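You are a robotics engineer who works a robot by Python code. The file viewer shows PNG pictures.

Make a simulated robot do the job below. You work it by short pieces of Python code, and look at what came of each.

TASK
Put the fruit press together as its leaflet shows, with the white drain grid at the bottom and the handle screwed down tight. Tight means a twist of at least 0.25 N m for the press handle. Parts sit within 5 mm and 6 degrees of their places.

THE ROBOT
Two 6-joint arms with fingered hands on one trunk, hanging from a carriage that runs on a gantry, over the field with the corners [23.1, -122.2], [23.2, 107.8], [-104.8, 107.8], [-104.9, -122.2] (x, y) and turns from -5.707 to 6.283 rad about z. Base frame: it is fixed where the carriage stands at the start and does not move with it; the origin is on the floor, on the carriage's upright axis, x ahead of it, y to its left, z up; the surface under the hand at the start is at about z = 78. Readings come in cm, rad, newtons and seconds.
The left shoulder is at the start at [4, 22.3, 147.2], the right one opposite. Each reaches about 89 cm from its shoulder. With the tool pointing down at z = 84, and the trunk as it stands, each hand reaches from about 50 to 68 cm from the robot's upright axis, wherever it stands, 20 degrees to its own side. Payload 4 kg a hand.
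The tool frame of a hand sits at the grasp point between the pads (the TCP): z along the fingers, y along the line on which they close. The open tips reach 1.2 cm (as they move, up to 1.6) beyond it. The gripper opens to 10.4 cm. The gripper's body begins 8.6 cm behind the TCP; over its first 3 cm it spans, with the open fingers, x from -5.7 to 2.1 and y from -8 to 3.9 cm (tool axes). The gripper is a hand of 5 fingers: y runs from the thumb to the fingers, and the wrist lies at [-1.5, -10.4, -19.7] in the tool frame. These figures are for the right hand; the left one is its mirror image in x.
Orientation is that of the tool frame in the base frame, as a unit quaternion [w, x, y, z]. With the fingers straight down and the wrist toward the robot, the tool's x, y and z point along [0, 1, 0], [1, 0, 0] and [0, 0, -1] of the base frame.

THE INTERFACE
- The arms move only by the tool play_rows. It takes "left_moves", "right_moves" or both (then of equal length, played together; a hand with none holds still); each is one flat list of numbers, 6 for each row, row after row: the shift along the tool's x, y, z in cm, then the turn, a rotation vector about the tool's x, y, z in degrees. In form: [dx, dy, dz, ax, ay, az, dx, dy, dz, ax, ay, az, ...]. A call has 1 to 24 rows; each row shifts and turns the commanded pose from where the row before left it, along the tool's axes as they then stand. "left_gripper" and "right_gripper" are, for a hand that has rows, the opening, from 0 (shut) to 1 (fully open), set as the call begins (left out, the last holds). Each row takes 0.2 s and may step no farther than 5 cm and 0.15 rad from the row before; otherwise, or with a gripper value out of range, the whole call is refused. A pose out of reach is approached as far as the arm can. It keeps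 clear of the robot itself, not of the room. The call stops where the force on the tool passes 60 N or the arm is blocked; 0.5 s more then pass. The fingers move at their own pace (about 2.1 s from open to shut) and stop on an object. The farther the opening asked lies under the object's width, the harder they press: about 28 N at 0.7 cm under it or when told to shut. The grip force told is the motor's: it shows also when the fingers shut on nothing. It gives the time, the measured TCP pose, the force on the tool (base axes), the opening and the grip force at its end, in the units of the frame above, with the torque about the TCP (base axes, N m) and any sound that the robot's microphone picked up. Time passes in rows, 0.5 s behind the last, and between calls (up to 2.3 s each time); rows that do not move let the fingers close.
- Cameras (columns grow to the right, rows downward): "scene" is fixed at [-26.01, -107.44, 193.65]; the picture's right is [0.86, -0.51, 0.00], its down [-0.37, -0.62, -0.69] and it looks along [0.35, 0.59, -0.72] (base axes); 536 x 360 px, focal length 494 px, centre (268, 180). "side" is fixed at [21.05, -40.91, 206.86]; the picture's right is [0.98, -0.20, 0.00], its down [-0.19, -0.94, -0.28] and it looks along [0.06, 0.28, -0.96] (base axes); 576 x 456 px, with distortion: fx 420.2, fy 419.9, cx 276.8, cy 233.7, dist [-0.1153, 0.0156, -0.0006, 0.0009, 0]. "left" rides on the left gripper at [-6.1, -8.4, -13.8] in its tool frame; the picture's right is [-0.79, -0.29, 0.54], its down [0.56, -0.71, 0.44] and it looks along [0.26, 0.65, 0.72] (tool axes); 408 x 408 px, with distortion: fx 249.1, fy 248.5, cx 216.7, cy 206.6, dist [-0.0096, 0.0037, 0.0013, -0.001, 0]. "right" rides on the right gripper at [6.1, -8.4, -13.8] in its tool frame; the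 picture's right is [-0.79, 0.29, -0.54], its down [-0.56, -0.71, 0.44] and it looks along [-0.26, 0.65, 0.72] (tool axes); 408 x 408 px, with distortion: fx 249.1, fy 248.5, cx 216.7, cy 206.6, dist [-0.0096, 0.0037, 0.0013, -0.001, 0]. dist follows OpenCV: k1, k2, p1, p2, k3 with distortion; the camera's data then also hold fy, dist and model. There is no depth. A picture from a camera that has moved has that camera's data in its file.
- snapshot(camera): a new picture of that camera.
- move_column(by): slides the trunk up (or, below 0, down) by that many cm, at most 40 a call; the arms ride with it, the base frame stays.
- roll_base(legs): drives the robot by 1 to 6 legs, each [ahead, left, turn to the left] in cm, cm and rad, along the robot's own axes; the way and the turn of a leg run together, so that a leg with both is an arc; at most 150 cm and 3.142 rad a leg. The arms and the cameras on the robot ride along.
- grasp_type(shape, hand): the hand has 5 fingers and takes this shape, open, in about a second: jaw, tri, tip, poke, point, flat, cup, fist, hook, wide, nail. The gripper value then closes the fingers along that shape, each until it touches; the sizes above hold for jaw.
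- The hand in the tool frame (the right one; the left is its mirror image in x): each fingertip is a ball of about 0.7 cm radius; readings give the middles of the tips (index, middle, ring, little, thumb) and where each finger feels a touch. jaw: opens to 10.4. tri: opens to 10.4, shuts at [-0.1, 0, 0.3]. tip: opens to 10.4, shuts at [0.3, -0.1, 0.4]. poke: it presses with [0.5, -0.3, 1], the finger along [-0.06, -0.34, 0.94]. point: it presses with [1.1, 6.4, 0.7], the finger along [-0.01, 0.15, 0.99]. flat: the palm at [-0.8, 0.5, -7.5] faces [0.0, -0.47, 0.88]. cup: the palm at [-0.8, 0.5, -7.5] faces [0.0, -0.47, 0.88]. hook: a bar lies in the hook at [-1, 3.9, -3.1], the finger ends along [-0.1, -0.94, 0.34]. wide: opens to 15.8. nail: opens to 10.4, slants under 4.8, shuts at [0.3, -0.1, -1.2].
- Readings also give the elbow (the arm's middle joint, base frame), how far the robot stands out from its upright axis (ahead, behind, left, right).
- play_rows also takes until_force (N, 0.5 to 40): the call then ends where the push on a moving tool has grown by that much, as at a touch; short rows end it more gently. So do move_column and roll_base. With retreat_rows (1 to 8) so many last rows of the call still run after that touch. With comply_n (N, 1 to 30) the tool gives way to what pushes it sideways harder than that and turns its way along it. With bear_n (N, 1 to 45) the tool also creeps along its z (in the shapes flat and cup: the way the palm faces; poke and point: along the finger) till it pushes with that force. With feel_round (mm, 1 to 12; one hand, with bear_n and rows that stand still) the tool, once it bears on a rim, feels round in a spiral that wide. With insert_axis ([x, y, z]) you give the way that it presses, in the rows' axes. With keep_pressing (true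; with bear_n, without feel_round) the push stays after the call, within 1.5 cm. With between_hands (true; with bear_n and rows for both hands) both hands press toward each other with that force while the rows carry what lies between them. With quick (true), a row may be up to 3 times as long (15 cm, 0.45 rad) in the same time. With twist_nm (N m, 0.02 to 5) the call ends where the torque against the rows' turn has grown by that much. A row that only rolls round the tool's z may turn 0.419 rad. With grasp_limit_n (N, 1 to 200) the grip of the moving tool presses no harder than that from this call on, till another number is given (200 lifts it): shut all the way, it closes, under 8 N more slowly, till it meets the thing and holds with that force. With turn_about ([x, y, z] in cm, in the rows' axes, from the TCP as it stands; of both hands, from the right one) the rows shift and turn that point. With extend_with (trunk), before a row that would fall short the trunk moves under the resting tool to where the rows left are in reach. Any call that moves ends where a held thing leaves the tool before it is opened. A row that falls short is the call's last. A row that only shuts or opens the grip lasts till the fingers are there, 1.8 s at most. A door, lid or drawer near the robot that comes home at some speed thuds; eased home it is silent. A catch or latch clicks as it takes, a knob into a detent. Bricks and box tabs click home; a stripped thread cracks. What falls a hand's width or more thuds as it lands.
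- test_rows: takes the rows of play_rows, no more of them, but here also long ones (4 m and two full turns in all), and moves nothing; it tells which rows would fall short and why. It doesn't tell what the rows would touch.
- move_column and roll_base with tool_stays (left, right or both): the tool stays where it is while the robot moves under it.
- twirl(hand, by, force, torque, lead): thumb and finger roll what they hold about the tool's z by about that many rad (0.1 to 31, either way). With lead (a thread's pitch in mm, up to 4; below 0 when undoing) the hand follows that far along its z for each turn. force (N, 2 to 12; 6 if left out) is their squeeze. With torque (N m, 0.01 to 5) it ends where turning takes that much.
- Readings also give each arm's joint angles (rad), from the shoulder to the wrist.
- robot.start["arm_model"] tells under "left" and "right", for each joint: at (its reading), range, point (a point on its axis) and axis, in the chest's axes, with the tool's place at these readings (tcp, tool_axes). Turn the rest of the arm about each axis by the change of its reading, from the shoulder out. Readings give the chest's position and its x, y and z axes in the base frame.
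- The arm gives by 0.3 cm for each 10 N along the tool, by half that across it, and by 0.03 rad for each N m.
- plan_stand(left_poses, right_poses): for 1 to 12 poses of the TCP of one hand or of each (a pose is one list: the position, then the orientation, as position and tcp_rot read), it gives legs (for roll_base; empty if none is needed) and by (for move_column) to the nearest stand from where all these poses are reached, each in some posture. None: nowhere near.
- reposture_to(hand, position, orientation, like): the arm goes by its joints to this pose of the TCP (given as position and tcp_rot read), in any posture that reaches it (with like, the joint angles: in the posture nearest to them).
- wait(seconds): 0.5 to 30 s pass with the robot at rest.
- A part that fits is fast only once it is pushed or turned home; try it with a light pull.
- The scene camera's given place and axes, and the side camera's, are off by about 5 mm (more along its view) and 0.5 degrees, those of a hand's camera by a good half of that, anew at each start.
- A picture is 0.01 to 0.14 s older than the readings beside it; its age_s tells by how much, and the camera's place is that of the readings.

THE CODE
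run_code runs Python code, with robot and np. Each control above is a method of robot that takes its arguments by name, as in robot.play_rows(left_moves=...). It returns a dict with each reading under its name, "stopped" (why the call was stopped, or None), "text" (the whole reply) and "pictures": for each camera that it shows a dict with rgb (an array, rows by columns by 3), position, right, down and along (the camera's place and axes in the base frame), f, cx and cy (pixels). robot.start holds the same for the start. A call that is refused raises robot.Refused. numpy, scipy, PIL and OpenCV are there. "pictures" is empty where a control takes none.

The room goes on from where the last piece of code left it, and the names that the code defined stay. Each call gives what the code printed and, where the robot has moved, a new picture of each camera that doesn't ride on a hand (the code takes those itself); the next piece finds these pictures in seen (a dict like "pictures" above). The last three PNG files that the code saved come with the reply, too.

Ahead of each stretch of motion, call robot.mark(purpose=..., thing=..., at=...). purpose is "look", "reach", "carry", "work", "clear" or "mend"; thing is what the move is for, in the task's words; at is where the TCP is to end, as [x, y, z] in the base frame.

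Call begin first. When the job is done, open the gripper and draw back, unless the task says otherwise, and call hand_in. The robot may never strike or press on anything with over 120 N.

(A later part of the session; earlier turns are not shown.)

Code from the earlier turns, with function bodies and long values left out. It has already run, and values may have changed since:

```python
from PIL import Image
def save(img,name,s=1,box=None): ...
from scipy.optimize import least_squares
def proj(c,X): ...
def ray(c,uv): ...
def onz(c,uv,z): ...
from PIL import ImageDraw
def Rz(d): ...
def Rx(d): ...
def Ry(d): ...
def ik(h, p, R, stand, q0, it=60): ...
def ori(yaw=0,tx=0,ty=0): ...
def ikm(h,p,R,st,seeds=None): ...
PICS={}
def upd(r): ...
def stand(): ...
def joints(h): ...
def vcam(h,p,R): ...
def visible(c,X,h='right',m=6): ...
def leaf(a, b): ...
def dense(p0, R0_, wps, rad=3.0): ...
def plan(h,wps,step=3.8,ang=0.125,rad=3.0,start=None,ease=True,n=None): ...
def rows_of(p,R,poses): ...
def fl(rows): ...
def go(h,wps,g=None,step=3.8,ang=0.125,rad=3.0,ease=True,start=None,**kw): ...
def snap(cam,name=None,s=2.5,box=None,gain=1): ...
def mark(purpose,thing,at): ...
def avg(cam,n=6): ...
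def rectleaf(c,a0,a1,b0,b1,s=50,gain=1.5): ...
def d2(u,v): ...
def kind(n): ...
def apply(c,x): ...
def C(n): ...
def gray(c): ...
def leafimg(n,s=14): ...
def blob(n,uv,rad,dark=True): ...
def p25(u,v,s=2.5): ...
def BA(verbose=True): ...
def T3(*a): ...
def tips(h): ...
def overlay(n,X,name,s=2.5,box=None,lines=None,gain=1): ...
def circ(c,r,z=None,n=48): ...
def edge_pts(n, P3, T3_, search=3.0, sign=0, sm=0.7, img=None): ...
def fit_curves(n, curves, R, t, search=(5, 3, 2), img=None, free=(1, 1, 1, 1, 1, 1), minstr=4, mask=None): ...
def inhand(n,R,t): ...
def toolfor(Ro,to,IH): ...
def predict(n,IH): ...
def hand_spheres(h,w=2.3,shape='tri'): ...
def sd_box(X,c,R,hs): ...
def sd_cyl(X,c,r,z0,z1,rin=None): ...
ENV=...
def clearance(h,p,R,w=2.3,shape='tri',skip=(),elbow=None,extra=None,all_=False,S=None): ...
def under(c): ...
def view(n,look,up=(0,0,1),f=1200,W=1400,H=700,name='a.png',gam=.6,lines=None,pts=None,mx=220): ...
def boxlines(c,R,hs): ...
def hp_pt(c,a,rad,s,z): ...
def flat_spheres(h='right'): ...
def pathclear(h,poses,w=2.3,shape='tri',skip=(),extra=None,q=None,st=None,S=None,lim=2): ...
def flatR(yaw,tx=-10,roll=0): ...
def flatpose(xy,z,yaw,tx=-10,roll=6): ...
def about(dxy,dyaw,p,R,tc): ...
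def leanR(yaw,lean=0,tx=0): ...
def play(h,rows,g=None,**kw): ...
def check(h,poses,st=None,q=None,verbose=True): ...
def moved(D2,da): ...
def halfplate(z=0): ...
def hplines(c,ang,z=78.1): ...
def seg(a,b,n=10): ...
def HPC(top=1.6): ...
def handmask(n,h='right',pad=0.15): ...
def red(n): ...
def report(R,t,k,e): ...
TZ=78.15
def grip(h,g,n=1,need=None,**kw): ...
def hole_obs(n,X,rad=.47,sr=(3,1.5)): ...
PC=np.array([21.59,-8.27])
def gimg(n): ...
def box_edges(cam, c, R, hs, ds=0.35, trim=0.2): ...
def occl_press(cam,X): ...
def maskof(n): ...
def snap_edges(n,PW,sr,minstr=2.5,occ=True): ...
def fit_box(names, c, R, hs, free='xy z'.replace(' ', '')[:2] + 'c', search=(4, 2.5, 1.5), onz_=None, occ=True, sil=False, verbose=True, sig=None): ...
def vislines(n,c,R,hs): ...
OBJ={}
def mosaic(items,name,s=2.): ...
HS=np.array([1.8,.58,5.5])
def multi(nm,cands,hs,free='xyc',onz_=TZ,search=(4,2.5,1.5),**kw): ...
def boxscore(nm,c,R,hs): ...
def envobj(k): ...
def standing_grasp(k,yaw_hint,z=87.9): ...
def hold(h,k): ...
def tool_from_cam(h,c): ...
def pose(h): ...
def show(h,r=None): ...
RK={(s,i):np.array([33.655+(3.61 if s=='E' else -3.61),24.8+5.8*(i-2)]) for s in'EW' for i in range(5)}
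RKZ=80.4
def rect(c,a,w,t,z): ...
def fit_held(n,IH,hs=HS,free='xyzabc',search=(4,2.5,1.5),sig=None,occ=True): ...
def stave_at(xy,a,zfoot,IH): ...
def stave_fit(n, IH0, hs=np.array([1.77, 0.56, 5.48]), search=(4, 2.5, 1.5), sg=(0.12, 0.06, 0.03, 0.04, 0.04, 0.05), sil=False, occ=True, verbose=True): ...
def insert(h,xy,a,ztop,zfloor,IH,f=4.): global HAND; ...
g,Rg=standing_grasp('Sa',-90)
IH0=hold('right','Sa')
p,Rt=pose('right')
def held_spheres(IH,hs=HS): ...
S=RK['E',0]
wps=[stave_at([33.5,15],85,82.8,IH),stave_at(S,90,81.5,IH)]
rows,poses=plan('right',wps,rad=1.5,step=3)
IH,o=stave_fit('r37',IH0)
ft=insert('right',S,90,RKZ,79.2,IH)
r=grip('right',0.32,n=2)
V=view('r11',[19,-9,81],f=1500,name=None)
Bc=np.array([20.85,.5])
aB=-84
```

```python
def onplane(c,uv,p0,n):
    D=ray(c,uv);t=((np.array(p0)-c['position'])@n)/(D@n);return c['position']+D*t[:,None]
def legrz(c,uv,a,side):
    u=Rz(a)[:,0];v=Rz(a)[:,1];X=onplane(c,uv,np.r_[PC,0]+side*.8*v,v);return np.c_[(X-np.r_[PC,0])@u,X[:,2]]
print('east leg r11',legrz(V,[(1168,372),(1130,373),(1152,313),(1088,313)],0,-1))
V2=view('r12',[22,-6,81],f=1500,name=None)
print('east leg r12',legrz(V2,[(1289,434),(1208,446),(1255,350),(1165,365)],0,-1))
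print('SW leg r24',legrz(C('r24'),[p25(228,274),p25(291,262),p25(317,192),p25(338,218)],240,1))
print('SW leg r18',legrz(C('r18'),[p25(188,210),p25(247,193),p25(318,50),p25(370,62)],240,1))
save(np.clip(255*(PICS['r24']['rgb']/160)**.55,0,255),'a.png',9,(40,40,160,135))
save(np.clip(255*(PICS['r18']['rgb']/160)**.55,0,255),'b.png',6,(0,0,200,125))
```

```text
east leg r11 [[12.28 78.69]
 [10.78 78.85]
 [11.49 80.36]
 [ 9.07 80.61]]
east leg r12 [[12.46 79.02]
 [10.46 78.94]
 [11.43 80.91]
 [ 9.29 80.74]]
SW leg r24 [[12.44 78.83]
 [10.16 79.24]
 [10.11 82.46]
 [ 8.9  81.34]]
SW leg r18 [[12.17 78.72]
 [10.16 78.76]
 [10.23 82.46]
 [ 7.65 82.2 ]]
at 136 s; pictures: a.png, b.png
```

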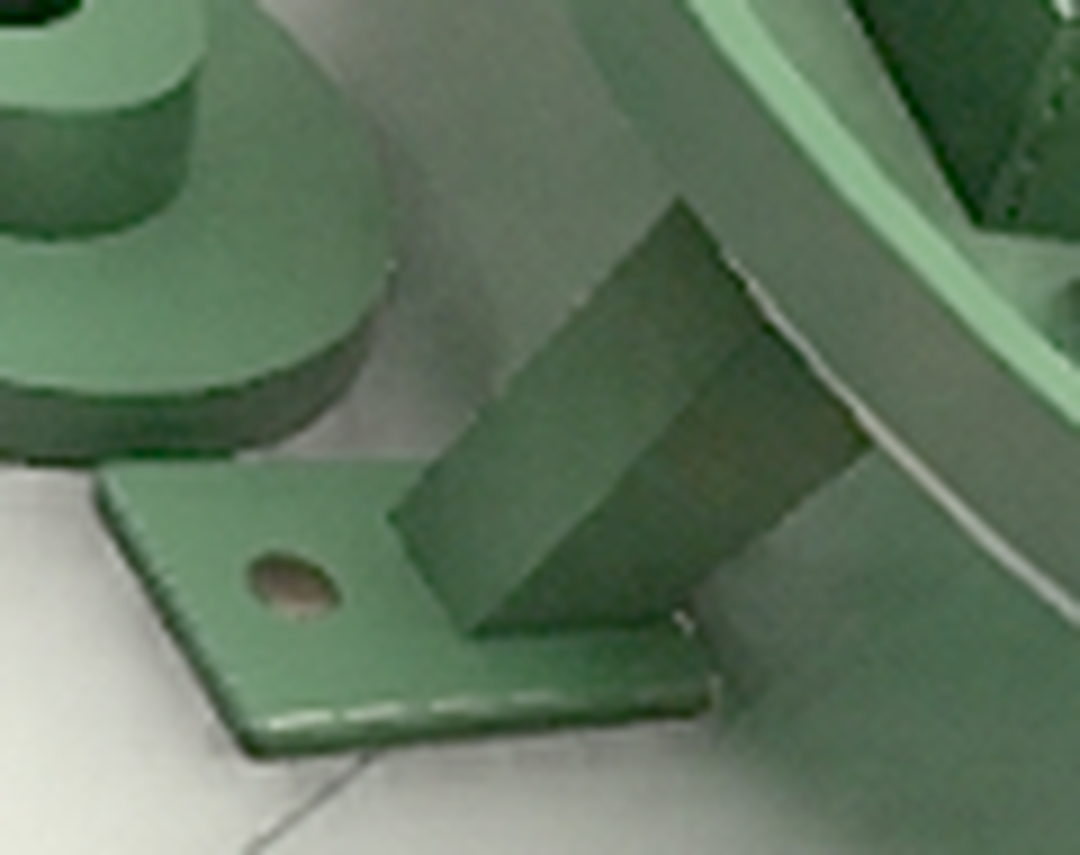

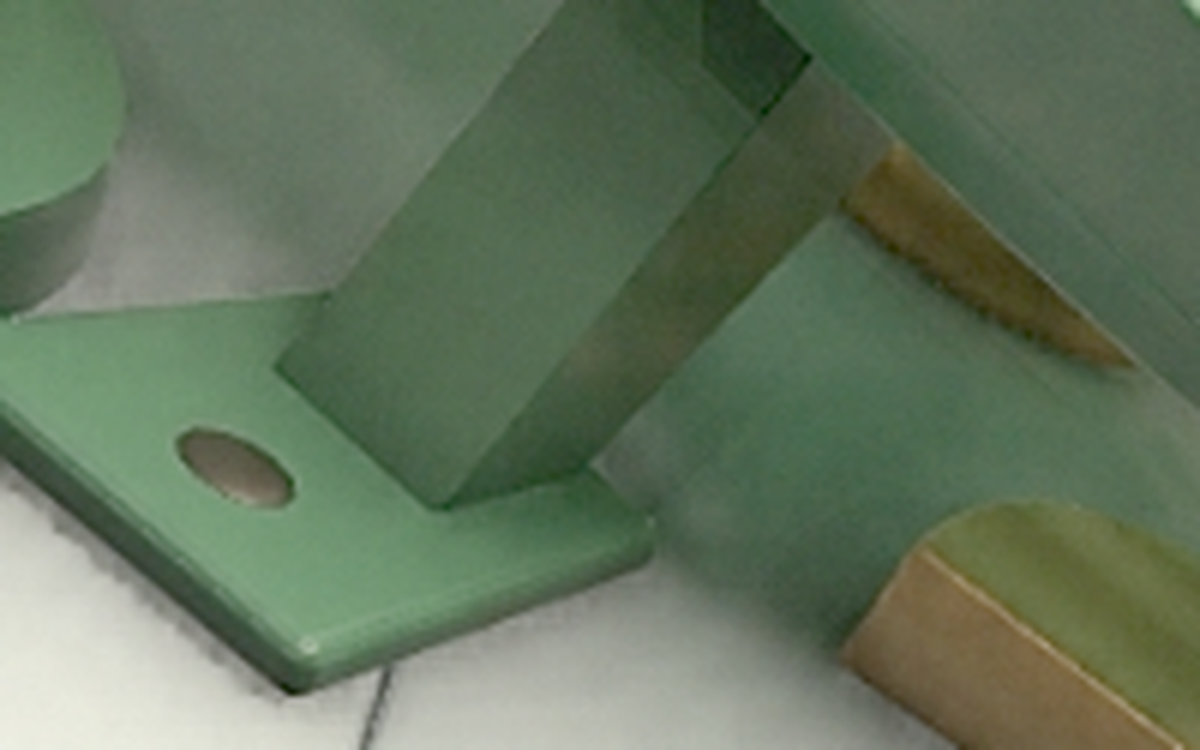

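```python
Bc=np.array([20.55,.3]);aB=-80.5
def R2(a): c,s=np.cos(a),np.sin(a);return np.array([[c,-s],[s,c]])
aa=np.radians(np.linspace(-83.9,83.9,43));BP=np.vstack([np.c_[6.52*np.cos(aa),6.52*np.sin(aa)],np.c_[np.full(14,.7),np.linspace(6,-6,14)]])-[3.3,0]
def sdB(P_):
    Q=P_+[3.3,0];r_=np.linalg.norm(Q,axis=1);d1=r_-6.52;d2=.7-Q[:,0]
    return np.maximum(d1,d2),np.where((d1>d2)[:,None],Q/np.maximum(r_,1e-6)[:,None],np.array([-1.,0]))
def rbox(c,a,h): return (np.array(c,float),np.radians(a),np.array(h,float))
STAT=[]
for a in(0,120,240):
    u=Rz(a)[:2,0];STAT+=[rbox(PC+12.5*u,a,[2.4,1.65]),rbox(PC+11*u,a,[1.2,.85])]
def contacts(x,box):
    c,a,h=box;Rb=R2(x[2]);Ro=R2(a);out=[]
    W=x[:2]+BP@Rb.T;L=(W-c)@Ro;q=np.abs(L)-h;ins=(q<0).all(1)
    if ins.any():
        for i in np.where(ins)[0]:
            k=q[i].argmax();n=np.zeros(2);n[k]=np.sign(L[i,k]);out.append((W[i],Ro@n,-q[i,k]))
    Cn=c+(np.array([[1,1],[1,-1],[-1,1],[-1,-1]])*h)@Ro.T;d,n=sdB((Cn-x[:2])@Rb)
    for i in np.where(d<0)[0]: out.append((Cn[i],-Rb@n[i],-d[i]))
    return out
def simulate(path,mu=.4,x0=None,rho=4.,stat=None,ds=.04):
    # path: list of (tip x, tip y, heading deg) of the on-edge tool
    x=np.r_[Bc+3.3*Rz(aB)[:2,0],np.radians(aB)] if x0 is None else x0.copy();M=np.array([1,1,1/rho**2]);tr=[x.copy()];stat=STAT if stat is None else stat;path=np.array(path,float);fm=0
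    tb=lambda s:rbox(s[:2]-5.5*Rz(s[2])[:2,0],s[2],[5.5,.58])
    for s0,s1 in zip(path[:-1],path[1:]):
        n=int(max(np.linalg.norm(s1[:2]-s0[:2]),abs(s1[2]-s0[2])*.12)/ds)+1
        for k in range(n):
            b0,b1=tb(s0+(s1-s0)*k/n),tb(s0+(s1-s0)*(k+1)/n);cs=[]
            for p_,n_,d in contacts(x,b1): cs.append((p_,n_,d,b1[0]+R2(b1[1]-b0[1])@(p_-b0[0])-p_))
            for b in stat:
                if np.linalg.norm(b[0]-x[:2])<13: cs+=[(p_,n_,d,np.zeros(2)) for p_,n_,d in contacts(x,b)]
            if not cs: continue
            dx=np.zeros(3);lam=np.zeros((len(cs),2));J=[]
            for p_,n_,d,v in cs:
                r_=p_-x[:2];t_=np.array([-n_[1],n_[0]]);J.append((np.r_[n_,r_[0]*n_[1]-r_[1]*n_[0]],np.r_[t_,r_[0]*t_[1]-r_[1]*t_[0]],d-.005,v@t_))
            for it in range(25):
                for i,(jn,jt,d,vt) in enumerate(J):
                    l=max(0,lam[i,0]+(d-jn@dx)/(jn@(M*jn)));dx+=M*jn*(l-lam[i,0]);lam[i,0]=l
                    l=np.clip(lam[i,1]+(vt-jt@dx)/(jt@(M*jt)),-mu*lam[i,0],mu*lam[i,0]);dx+=M*jt*(l-lam[i,1]);lam[i,1]=l
            x=x+dx;fm=max(fm,lam[:,0].max()/max(np.sqrt(dx@(dx/M)),1e-4))
        tr.append(x.copy())
    return np.array(tr),fm
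def draw2d(runs,path,name,extra=()):
    s=26;x0,y1=5,22;I=Image.new('RGB',(44*s,40*s),'white');d=ImageDraw.Draw(I);f=lambda P_:[((p[0]-x0)*s,(y1-p[1])*s) for p in P_]
    d.line(f(circ(PC,12.1,0)),fill='green',width=2)
    for c,a,h in STAT+list(extra): d.line(f(c+(np.array([[1,1],[1,-1],[-1,-1],[-1,1],[1,1]])*h)@R2(a).T),fill='green',width=2)
    for k,(c,R,hs) in OBJ.items():
        d.line(f(c+(np.array([[1,1,0],[1,-1,0],[-1,-1,0],[-1,1,0],[1,1,0]])*hs)@R.T),fill='brown');d.text(f([c])[0],k,fill='brown')
    d.line(f(rect([33.65,24.6],0,12,29.6,0)),fill='gray')
    for tr,col in zip(runs,['red','blue','orange','purple','black']):
        for x in(tr[0],tr[-1]):
            d.line(f(x[:2]+np.vstack([BP,BP[:1]])@R2(x[2]).T),fill=col);d.line(f(x[:2]+rect([1,0],0,3.5,1.55,0)[:,:2]@R2(x[2]).T),fill=col)
        d.line(f(tr[:,:2]),fill=col)
    for s_ in path: d.line(f([s_[:2],np.array(s_[:2])-11*Rz(s_[2])[:2,0]]),fill='gray',width=2)
    I.save(name)
def tcp_r(s_,L=9.6): return np.linalg.norm(np.array(s_[:2])-L*Rz(s_[2])[:2,0]-PC)
path=[(30,-2.6,-150),(23.8,-6.3,-150),(23.3,-4.5,-160),(22.8,-2.5,-170),(22,-.5,-180),(21,1.5,-190),(21,3,-190)]
print([round(tcp_r(s),1) for s in path])
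runs=[]
for mu in(.2,.4,.6):
    tr,fm=simulate(path,mu);runs.append(tr);print(mu,round(fm,1),[np.round([x[0],x[1],np.degrees(x[2])],1).tolist() for x in tr])
draw2d(runs,path,'a.png')
```

```text
[np.float64(19.7), np.float64(12.5), np.float64(12.8), np.float64(13.0), np.float64(12.7), np.float64(12.0), np.float64(13.1)]
0.2 247.6 [[21.1, -3.0, -80.5], [21.1, -3.0, -80.5], [20.5, -1.6, -74.1], [19.3, -1.1, -45.5], [18.0, -2.7, -39.5], [17.4, -3.5, -39.2], [17.4, -3.5, -39.2]]
0.4 771.5 [[21.1, -3.0, -80.5], [21.1, -3.0, -80.5], [20.5, -1.6, -74.1], [19.4, -1.0, -48.0], [18.0, -2.6, -40.3], [17.4, -3.5, -39.3], [17.4, -3.5, -39.3]]
0.6 1559.7 [[21.1, -3.0, -80.5], [21.1, -3.0, -80.5], [20.5, -1.6, -74.1], [19.9, -0.6, -49.6], [19.8, -0.4, -21.7], [17.5, -3.5, -37.7], [17.5, -3.5, -37.7]]
at 136 s; pictures: a.png
```

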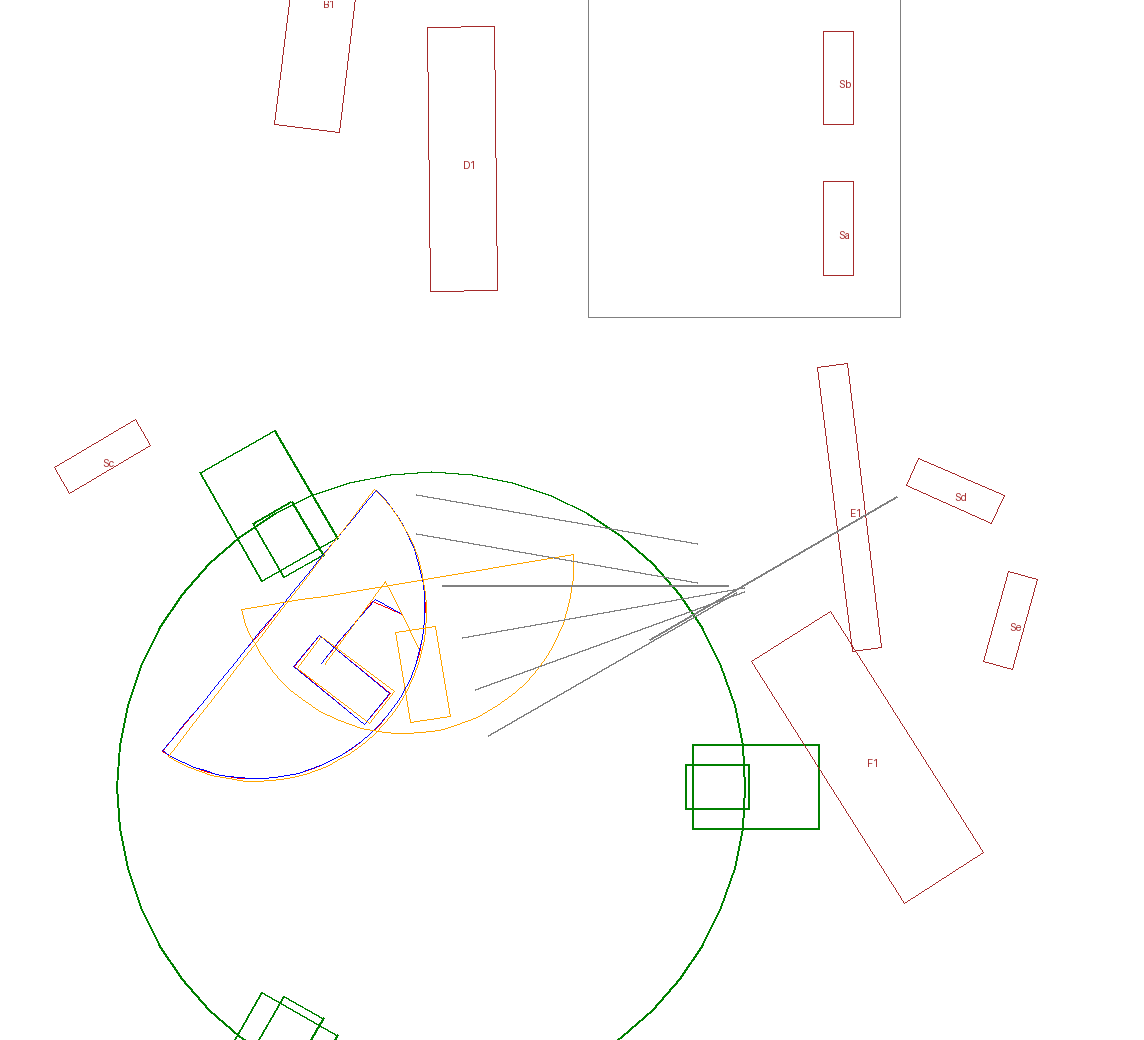

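```python
import inspect
print(pose('right'), stand())
snap('side','s_now'); snap('scene','c_now')
```

```text
(array([37.18, 13.3 , 88.81]), array([[-0.02,  1.  ,  0.05],
       [ 1.  ,  0.02, -0.04],
       [-0.04,  0.05, -1.  ]])) (-15.9, 46.05, 141.28, -0.21772291418078793)
at 136 s; pictures: s_now.png, c_now.png
```

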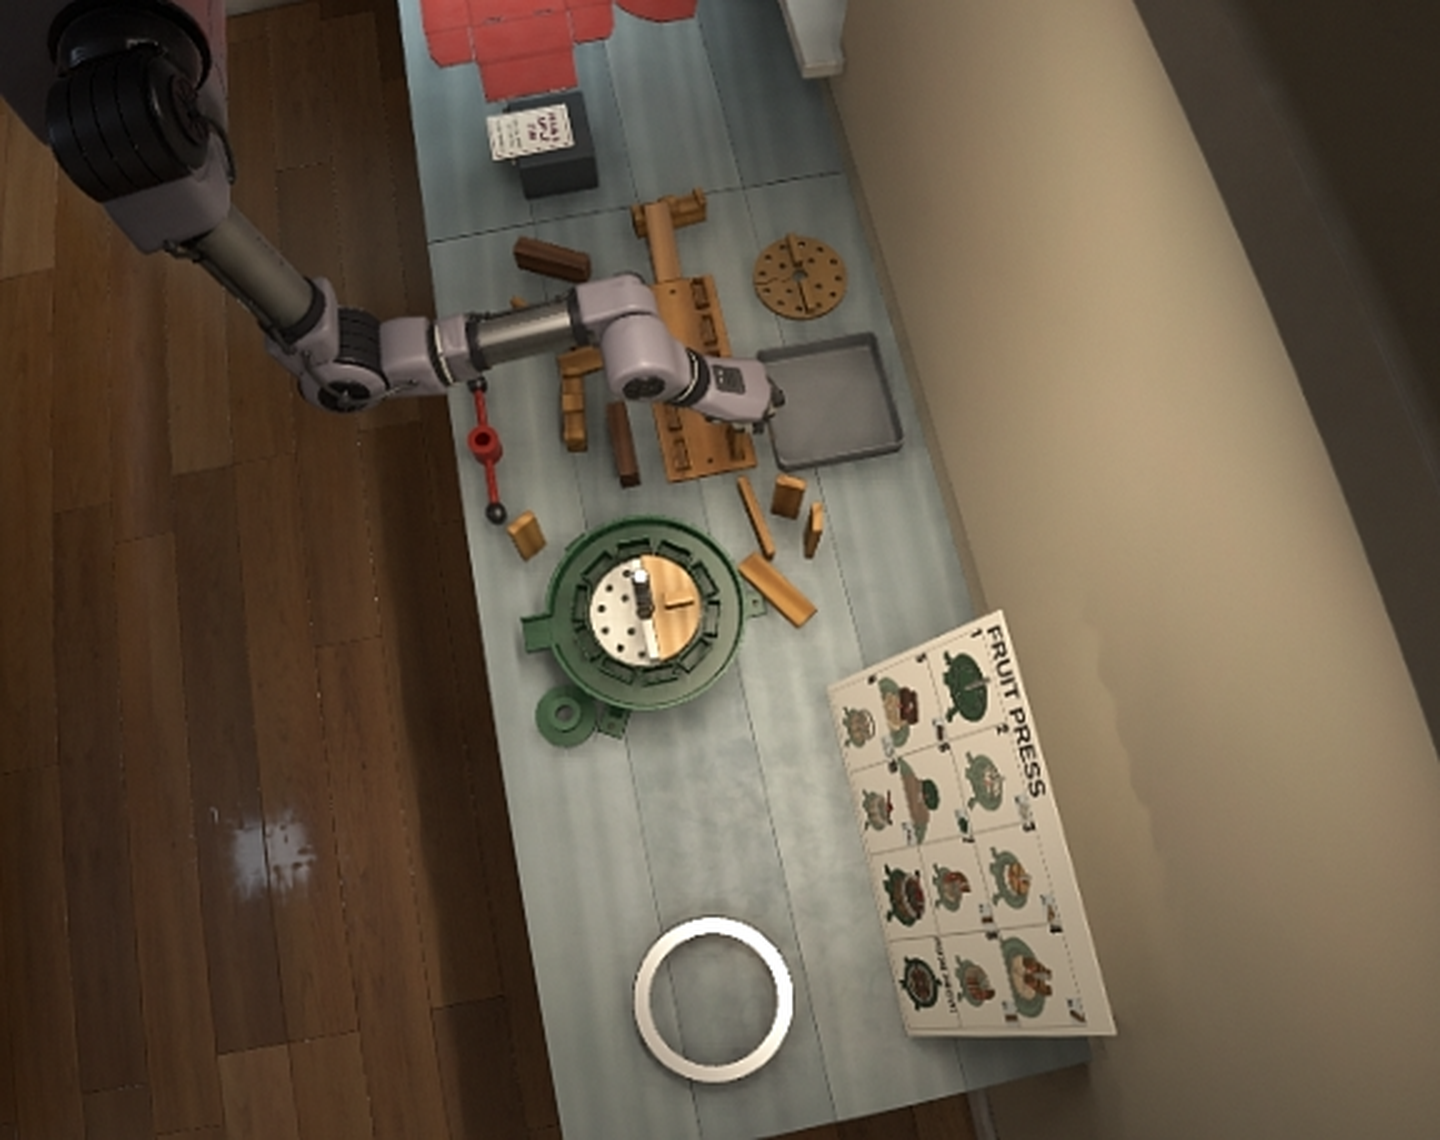

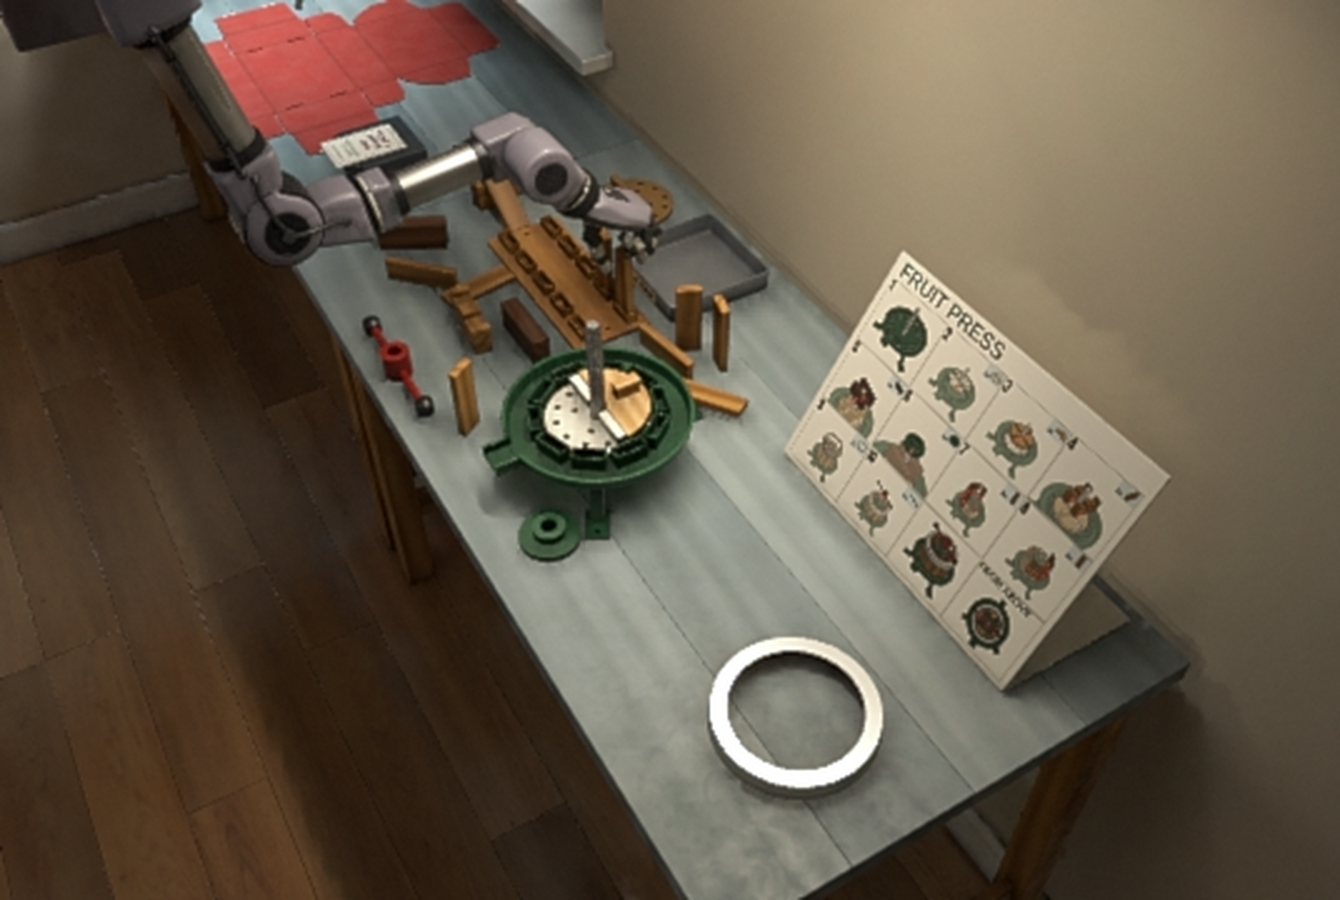

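```python
tr,fm=simulate([(30,10,-150),(30,10.1,-150)])
draw2d([tr],[],'plan.png')
print(list(ENV.keys())); print(list(PICS.keys()))
print(STAT)
```

```text
['table', 'wall', 'tray', 'rim', 'sockets', 'spout', 'spindle', 'hoop', 'leaflet', 'leg0', 'foot0', 'leg120', 'foot120', 'leg240', 'foot240', 'washer', 'Sd', 'Se', 'Sc', 'E1', 'E2', 'F1', 'F2', 'D1', 'D2', 'B1', 'B2', 'rack', 'rackW', 'rackE', 'scrap', 'box', 'handle', 'Sb', 'Sa']
['R0', 'L0', 'l1', 'r1', 'r2', 'r3', 'r4', 'SD', 'SC', 'r5', 'r6a', 'r6', 'r7', 'r8', 'r9', 'r10', 'r10b', 'r11', 'r12', 'r13', 'r14', 'r15', 'r16', 'r17', 'SC17', 'SD17', 'r18', 'r19', 'r20', 'r21', 'r22', 'r23', 'r24', 'r25', 'r26', 'r27', 'r28', 'r29', 'l2', 'r30', 'r31', 'r32', 'r33', 'r34', 'r35', 'r36', 'r37', 's_now', 'c_now']
[(array([34.09, -8.27]), np.float64(0.0), array([2.4 , 1.65])), (array([32.59, -8.27]), np.float64(0.0), array([1.2 , 0.85])), (array([15.34,  2.56]), np.float64(2.0943951023931953), array([2.4 , 1.65])), (array([16.09,  1.26]), np.float64(2.0943951023931953), array([1.2 , 0.85])), (array([ 15.34, -19.1 ]), np.float64(4.1887902047863905), array([2.4 , 1.65])), (array([ 16.09, -17.8 ]), np.float64(4.1887902047863905), array([1.2 , 0.85]))]
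at 136 s; pictures: plan.png
```

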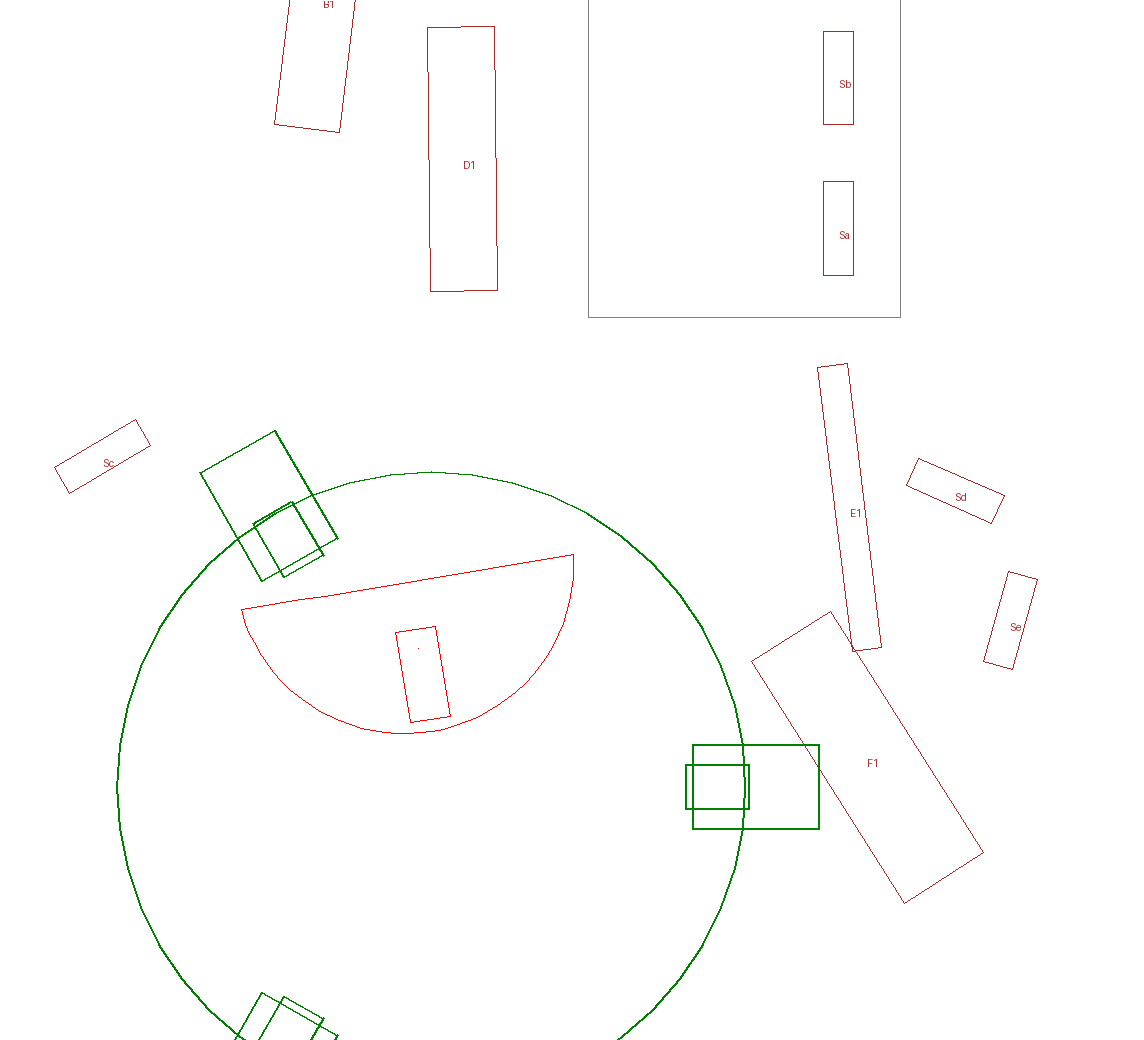

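```python
H0=np.array([5.1,19.3,80.5]);K0=np.array([20.6,-2.5,81.])
for n in PICS:
    c=C(n)
    if 'tp' not in PICS[n]: continue
    o=[]
    for X in(H0,K0):
        d=(X-c['position'])@np.array(c['along']);u=proj(c,X[None])[0]
        o.append((np.round(u).astype(int).tolist() if d>0 and (0<=u).all() and (u<408).all() else None,round(float(np.linalg.norm(X-c['position'])))))
    print(n,np.round(c['position']),o)
```

```text
l1 [  7.  54. 112.] [(None, 47), (None, 66)]
r1 [ 15. -15. 130.] [(None, 61), (None, 51)]
r2 [ 19. -36. 117.] [(None, 67), (None, 49)]
r3 [ 27. -41. 107.] [(None, 69), (None, 46)]
r4 [  9. -36. 104.] [(None, 60), (None, 42)]
r5 [  6. -30.  95.] [(None, 51), (None, 34)]
r6a [  6. -30.  94.] [(None, 51), (None, 34)]
r6 [  6. -30.  99.] [(None, 53), (None, 36)]
r7 [ 13.  -7. 117.] [(None, 46), ([55, 281], 37)]
r8 [ 13.  -8. 102.] [(None, 36), ([66, 231], 23)]
r9 [ 13.  -8. 100.] [(None, 35), ([68, 220], 22)]
r10 [ 11. -14. 109.] [(None, 44), ([28, 196], 31)]
r10b [ 11. -14. 109.] [(None, 44), ([28, 196], 31)]
r11 [  2. -34.  87.] [(None, 54), ([218, 79], 38)]
r12 [ 13. -34.  88.] [(None, 55), (None, 33)]
r13 [ 22. -21.  96.] [(None, 46), (None, 24)]
r14 [ 22. -21.  93.] [(None, 46), (None, 23)]
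r15 [ 21. -20.  95.] [(None, 44), (None, 22)]
r16 [ 22. -20.  95.] [(None, 45), (None, 22)]
r17 [ 11. -29.  98.] [(None, 52), ([61, 73], 33)]
r18 [ 15. -33.  88.] [(None, 54), (None, 32)]
r19 [ 12. -33.  87.] [(None, 53), (None, 32)]
r20 [ 16. -34.  87.] [(None, 55), (None, 32)]
r21 [ 24. -24.  97.] [(None, 50), ([5, 181], 27)]
r22 [ 23. -23.  94.] [(None, 48), (None, 24)]
r23 [ 22. -25.  94.] [(None, 50), (None, 27)]
r24 [ 24. -36.  97.] [(None, 61), ([206, 61], 37)]
r25 [ 24. -35. 104.] [([155, 4], 62), ([180, 107], 40)]
r26 [ 23. -35. 104.] [([142, 1], 62), ([170, 107], 40)]
r27 [ 19. -17. 103.] [([125, 44], 45), ([141, 209], 27)]
r28 [ 20. -17. 102.] [([133, 39], 45), ([153, 202], 26)]
r29 [ 21. -19. 112.] [([3, 41], 52), ([79, 202], 35)]
l2 [ 18.  49. 112.] [(None, 45), (None, 60)]
r30 [ 19.  15. 112.] [(None, 34), (None, 36)]
r31 [ 24.  15. 105.] [(None, 31), ([234, 347], 30)]
r32 [ 24.  15. 102.] [(None, 29), ([256, 345], 27)]
r33 [ 27.  25. 105.] [(None, 33), (None, 37)]
r34 [ 28.  25. 102.] [(None, 32), (None, 36)]
r35 [ 27.  13. 105.] [(None, 34), ([193, 233], 29)]
r36 [ 27.  14. 102.] [(None, 31), ([209, 223], 27)]
r37 [ 28.  19. 104.] [(None, 33), (None, 33)]
at 136 s; pictures: none, as the robot has not moved
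```

```python
L=hplines(Bc,aB)
ims=[]
for n in['r11','r24']:
    if n=='r11':
        a=view(n,[20.5,-3,80],f=1700,W=1000,H=400,name=None,gam=.5,mx=120)['img'];b=view(n,[20.5,-3,80],f=1700,W=1000,H=400,name=None,gam=.5,mx=120,lines=L)['img'];ims+=[a,b]
W=Image.new('RGB',(1000,800));[W.paste(i,(0,400*k)) for k,i in enumerate(ims)];W.save('a.png')
sd=avg('side',8) if False else None
ims=[view(n,[5.1,19.3,80.5],up=u,f=f,W=700,H=700,name=None,gam=.8)['img'] for n,u,f in[('SD',(0,1,0),3400),('SC',(0,0,1),5500)]]
W=Image.new('RGB',(1400,700));[W.paste(i,(700*k,0)) for k,i in enumerate(ims)];W.save('b.png')
ims=[view(n,[5.1,19.3,80.5],f=1500,W=700,H=700,name=None,gam=.8)['img'] for n in['r27','r28']]
W=Image.new('RGB',(1400,700));[W.paste(i,(700*k,0)) for k,i in enumerate(ims)];W.save('c.png')
```

```text
at 136 s; pictures: a.png, b.png, c.png
```

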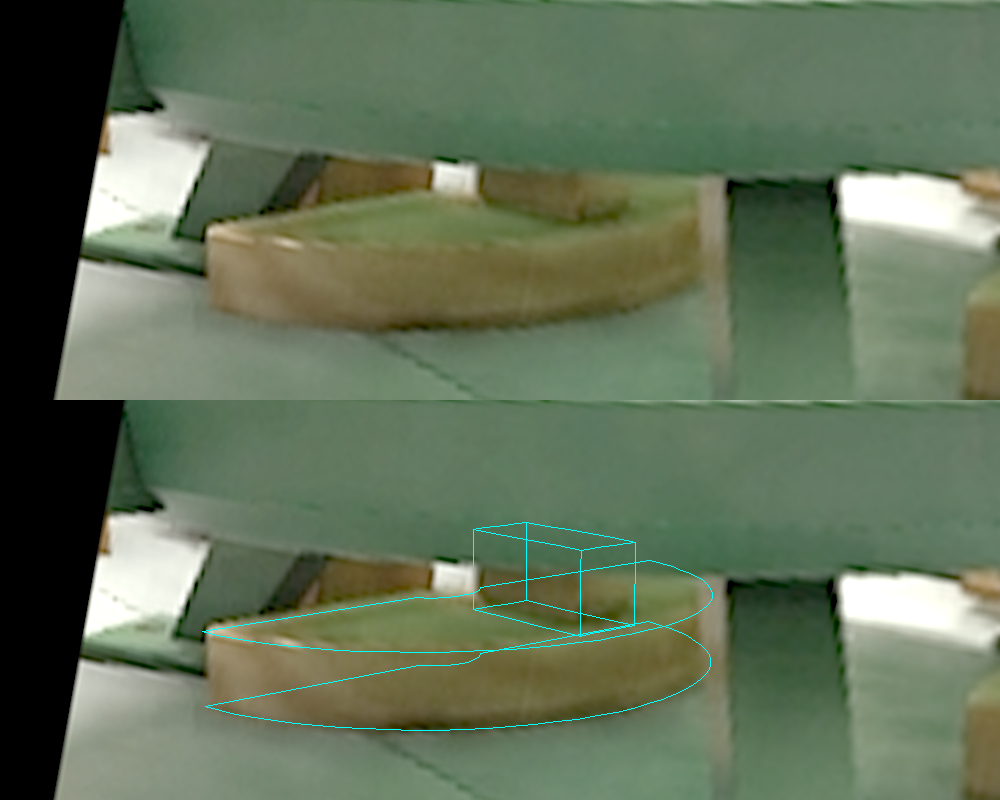

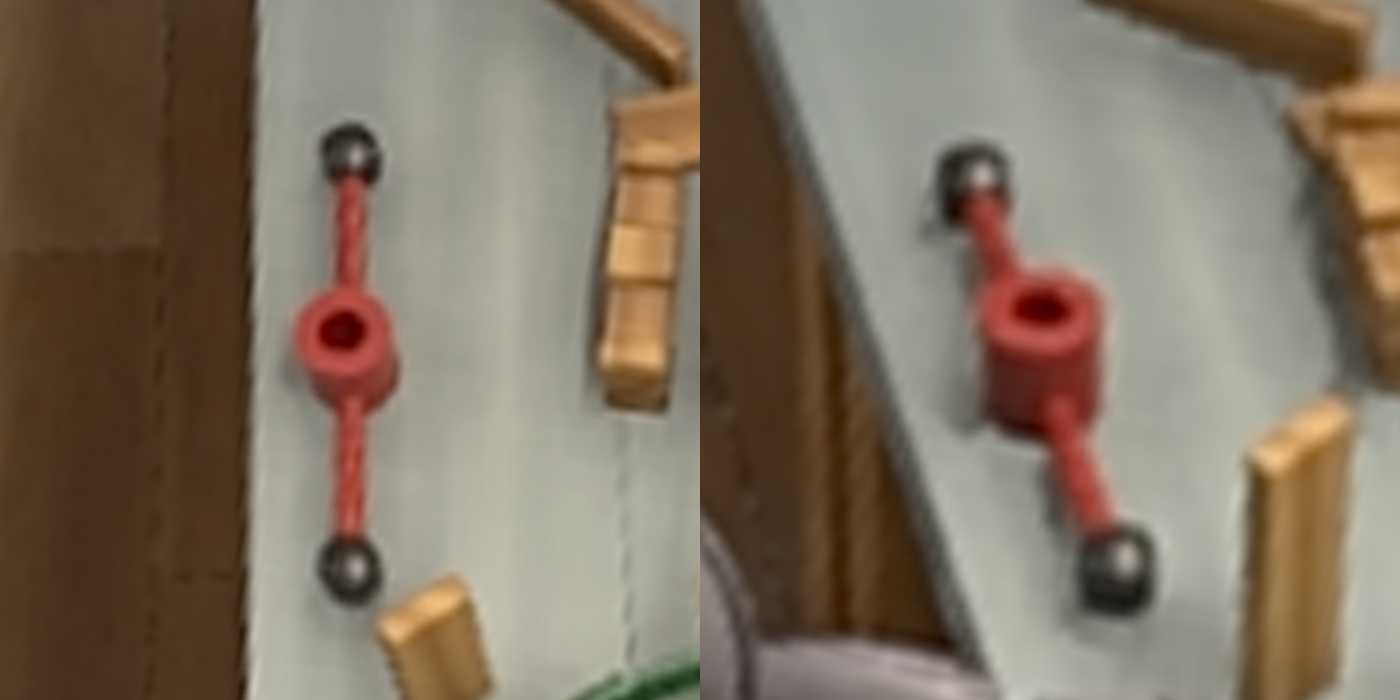

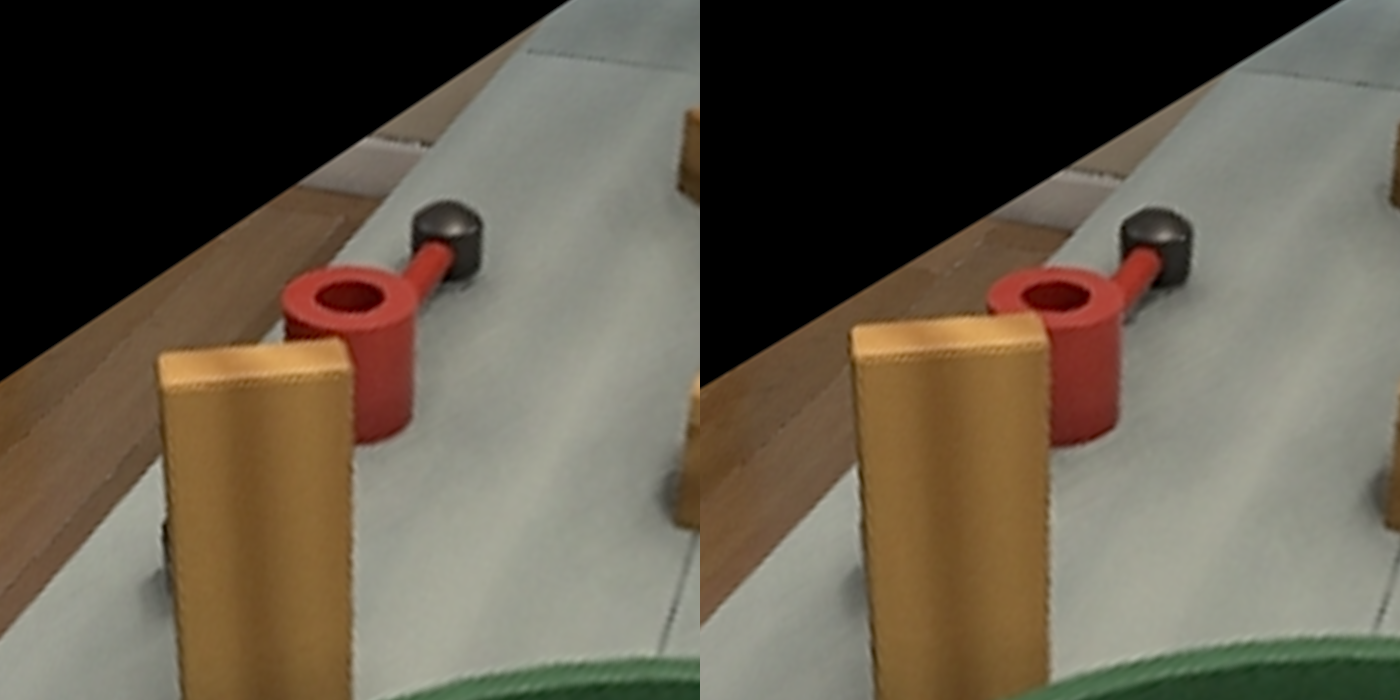

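```python
v27=view('r27',[5.1,19.3,80.5],f=1500,W=700,H=700,name=None);v28=view('r28',[5.1,19.3,80.5],f=1500,W=700,H=700,name=None)
vS=view('SD',[5.1,19.3,80.5],up=(0,1,0),f=3400,W=700,H=700,name=None);vC=view('SC',[5.1,19.3,80.5],f=5500,W=700,H=700,name=None)
def tri_(obs):
    return least_squares(lambda X:np.concatenate([(proj(v,X[None])[0]-u)/v['f']*np.linalg.norm(X-v['position']) for v,u in obs]),[5,19,80.])
for nm,o in dict(hubtop=[(v27,(350,296)),(v28,(355,295)),(vS,(342,330)),(vC,(341,309))],nknob=[(v27,(448,241)),(v28,(457,248)),(vS,(351,154)),(vC,(273,182))],sknob=[(vS,(351,570)),(vC,(418,571))]).items():
    s=tri_(o);print(nm,s.x,s.fun)
def handle_lines(c,a,zb,P):
    R=Rz(a);L=[circ(c,P['rh'],zb),circ(c,P['rh'],zb+P['hh']),circ(c,1.0,zb+P['hh'])]
    for s in(1,-1):
        k=np.array(c[:2])+s*P['L']*R[:2,0];L+=[circ(k,P['rk'],zb+P['k0']),circ(k,P['rk'],zb+P['k1']),circ(k,.05,zb+P['k2'])]
        for t in(1,-1): L.append(np.array([np.r_[c[:2],zb+P['zr']]+R@[s*x,t*P['rr'],0] for x in(P['rh'],P['L']-P['rk'])]))
    return L
HP=dict(rh=1.95,hh=4.4,L=9.65,rk=1.3,k0=.9,k1=2.7,k2=3.5,zr=2.2,rr=.62)
L=handle_lines([5.1,19.35],90,TZ,HP)
ims=[view('SD',[5.1,19.3,80.5],up=(0,1,0),f=3400,W=400,H=700,name=None,gam=.8,lines=L)['img'],view('SC',[5.1,19.3,80.5],f=5500,W=400,H=700,name=None,gam=.8,lines=L)['img'],view('r28',[5.1,21.3,80.5],f=2500,W=700,H=700,name=None,gam=.8,lines=L)['img']]
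W=Image.new('RGB',(1500,700));[W.paste(i,(400*k,0)) for k,i in enumerate(ims)];W.save('b.png')
```

```text
hubtop [ 4.99 19.56 82.13] [-0.01  0.06 -0.16  0.06  0.01 -0.09  0.11 -0.09]
nknob [ 5.03 29.16 79.59] [ 0.01  0.04 -0.17  0.04  0.   -0.11  0.13 -0.03]
sknob [ 4.98  9.94 79.49] [-0.04 -0.02  0.04  0.02]
at 136 s; pictures: b.png
```

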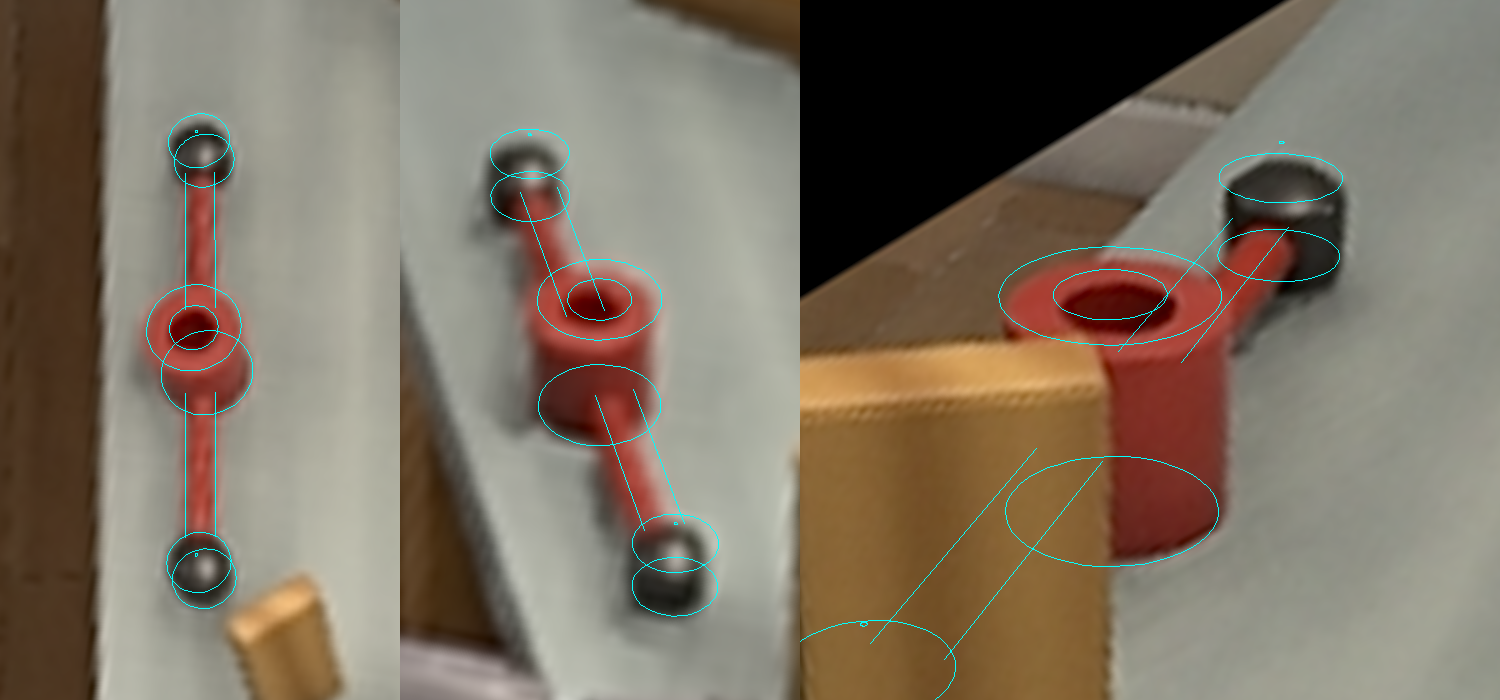

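```python
HP=dict(rh=2.0,hh=4.0,L=9.6,rk=1.3,k0=.2,k1=2.0,k2=2.8,zr=1.4,rr=.6)
HC=np.array([5.05,19.55])
L=handle_lines(HC,90,TZ,HP)
ims=[view('SD',[5.1,19.3,80.5],up=(0,1,0),f=3400,W=400,H=700,name=None,gam=.8,lines=L)['img'],view('SC',[5.1,19.3,80.5],f=5500,W=400,H=700,name=None,gam=.8,lines=L)['img'],view('r28',[5.1,21.3,80.5],f=2500,W=700,H=700,name=None,gam=.8,lines=L)['img']]
W=Image.new('RGB',(1500,700));[W.paste(i,(400*k,0)) for k,i in enumerate(ims)];W.save('b.png')
ims=[view(n,[5.1,29.1,79.5],f=4000,W=500,H=500,name=None,gam=.6)['img'] for n in['r25','r27','r28']]
W=Image.new('RGB',(1500,500));[W.paste(i,(500*k,0)) for k,i in enumerate(ims)];W.save('c.png')
```

```text
at 136 s; pictures: b.png, c.png
```

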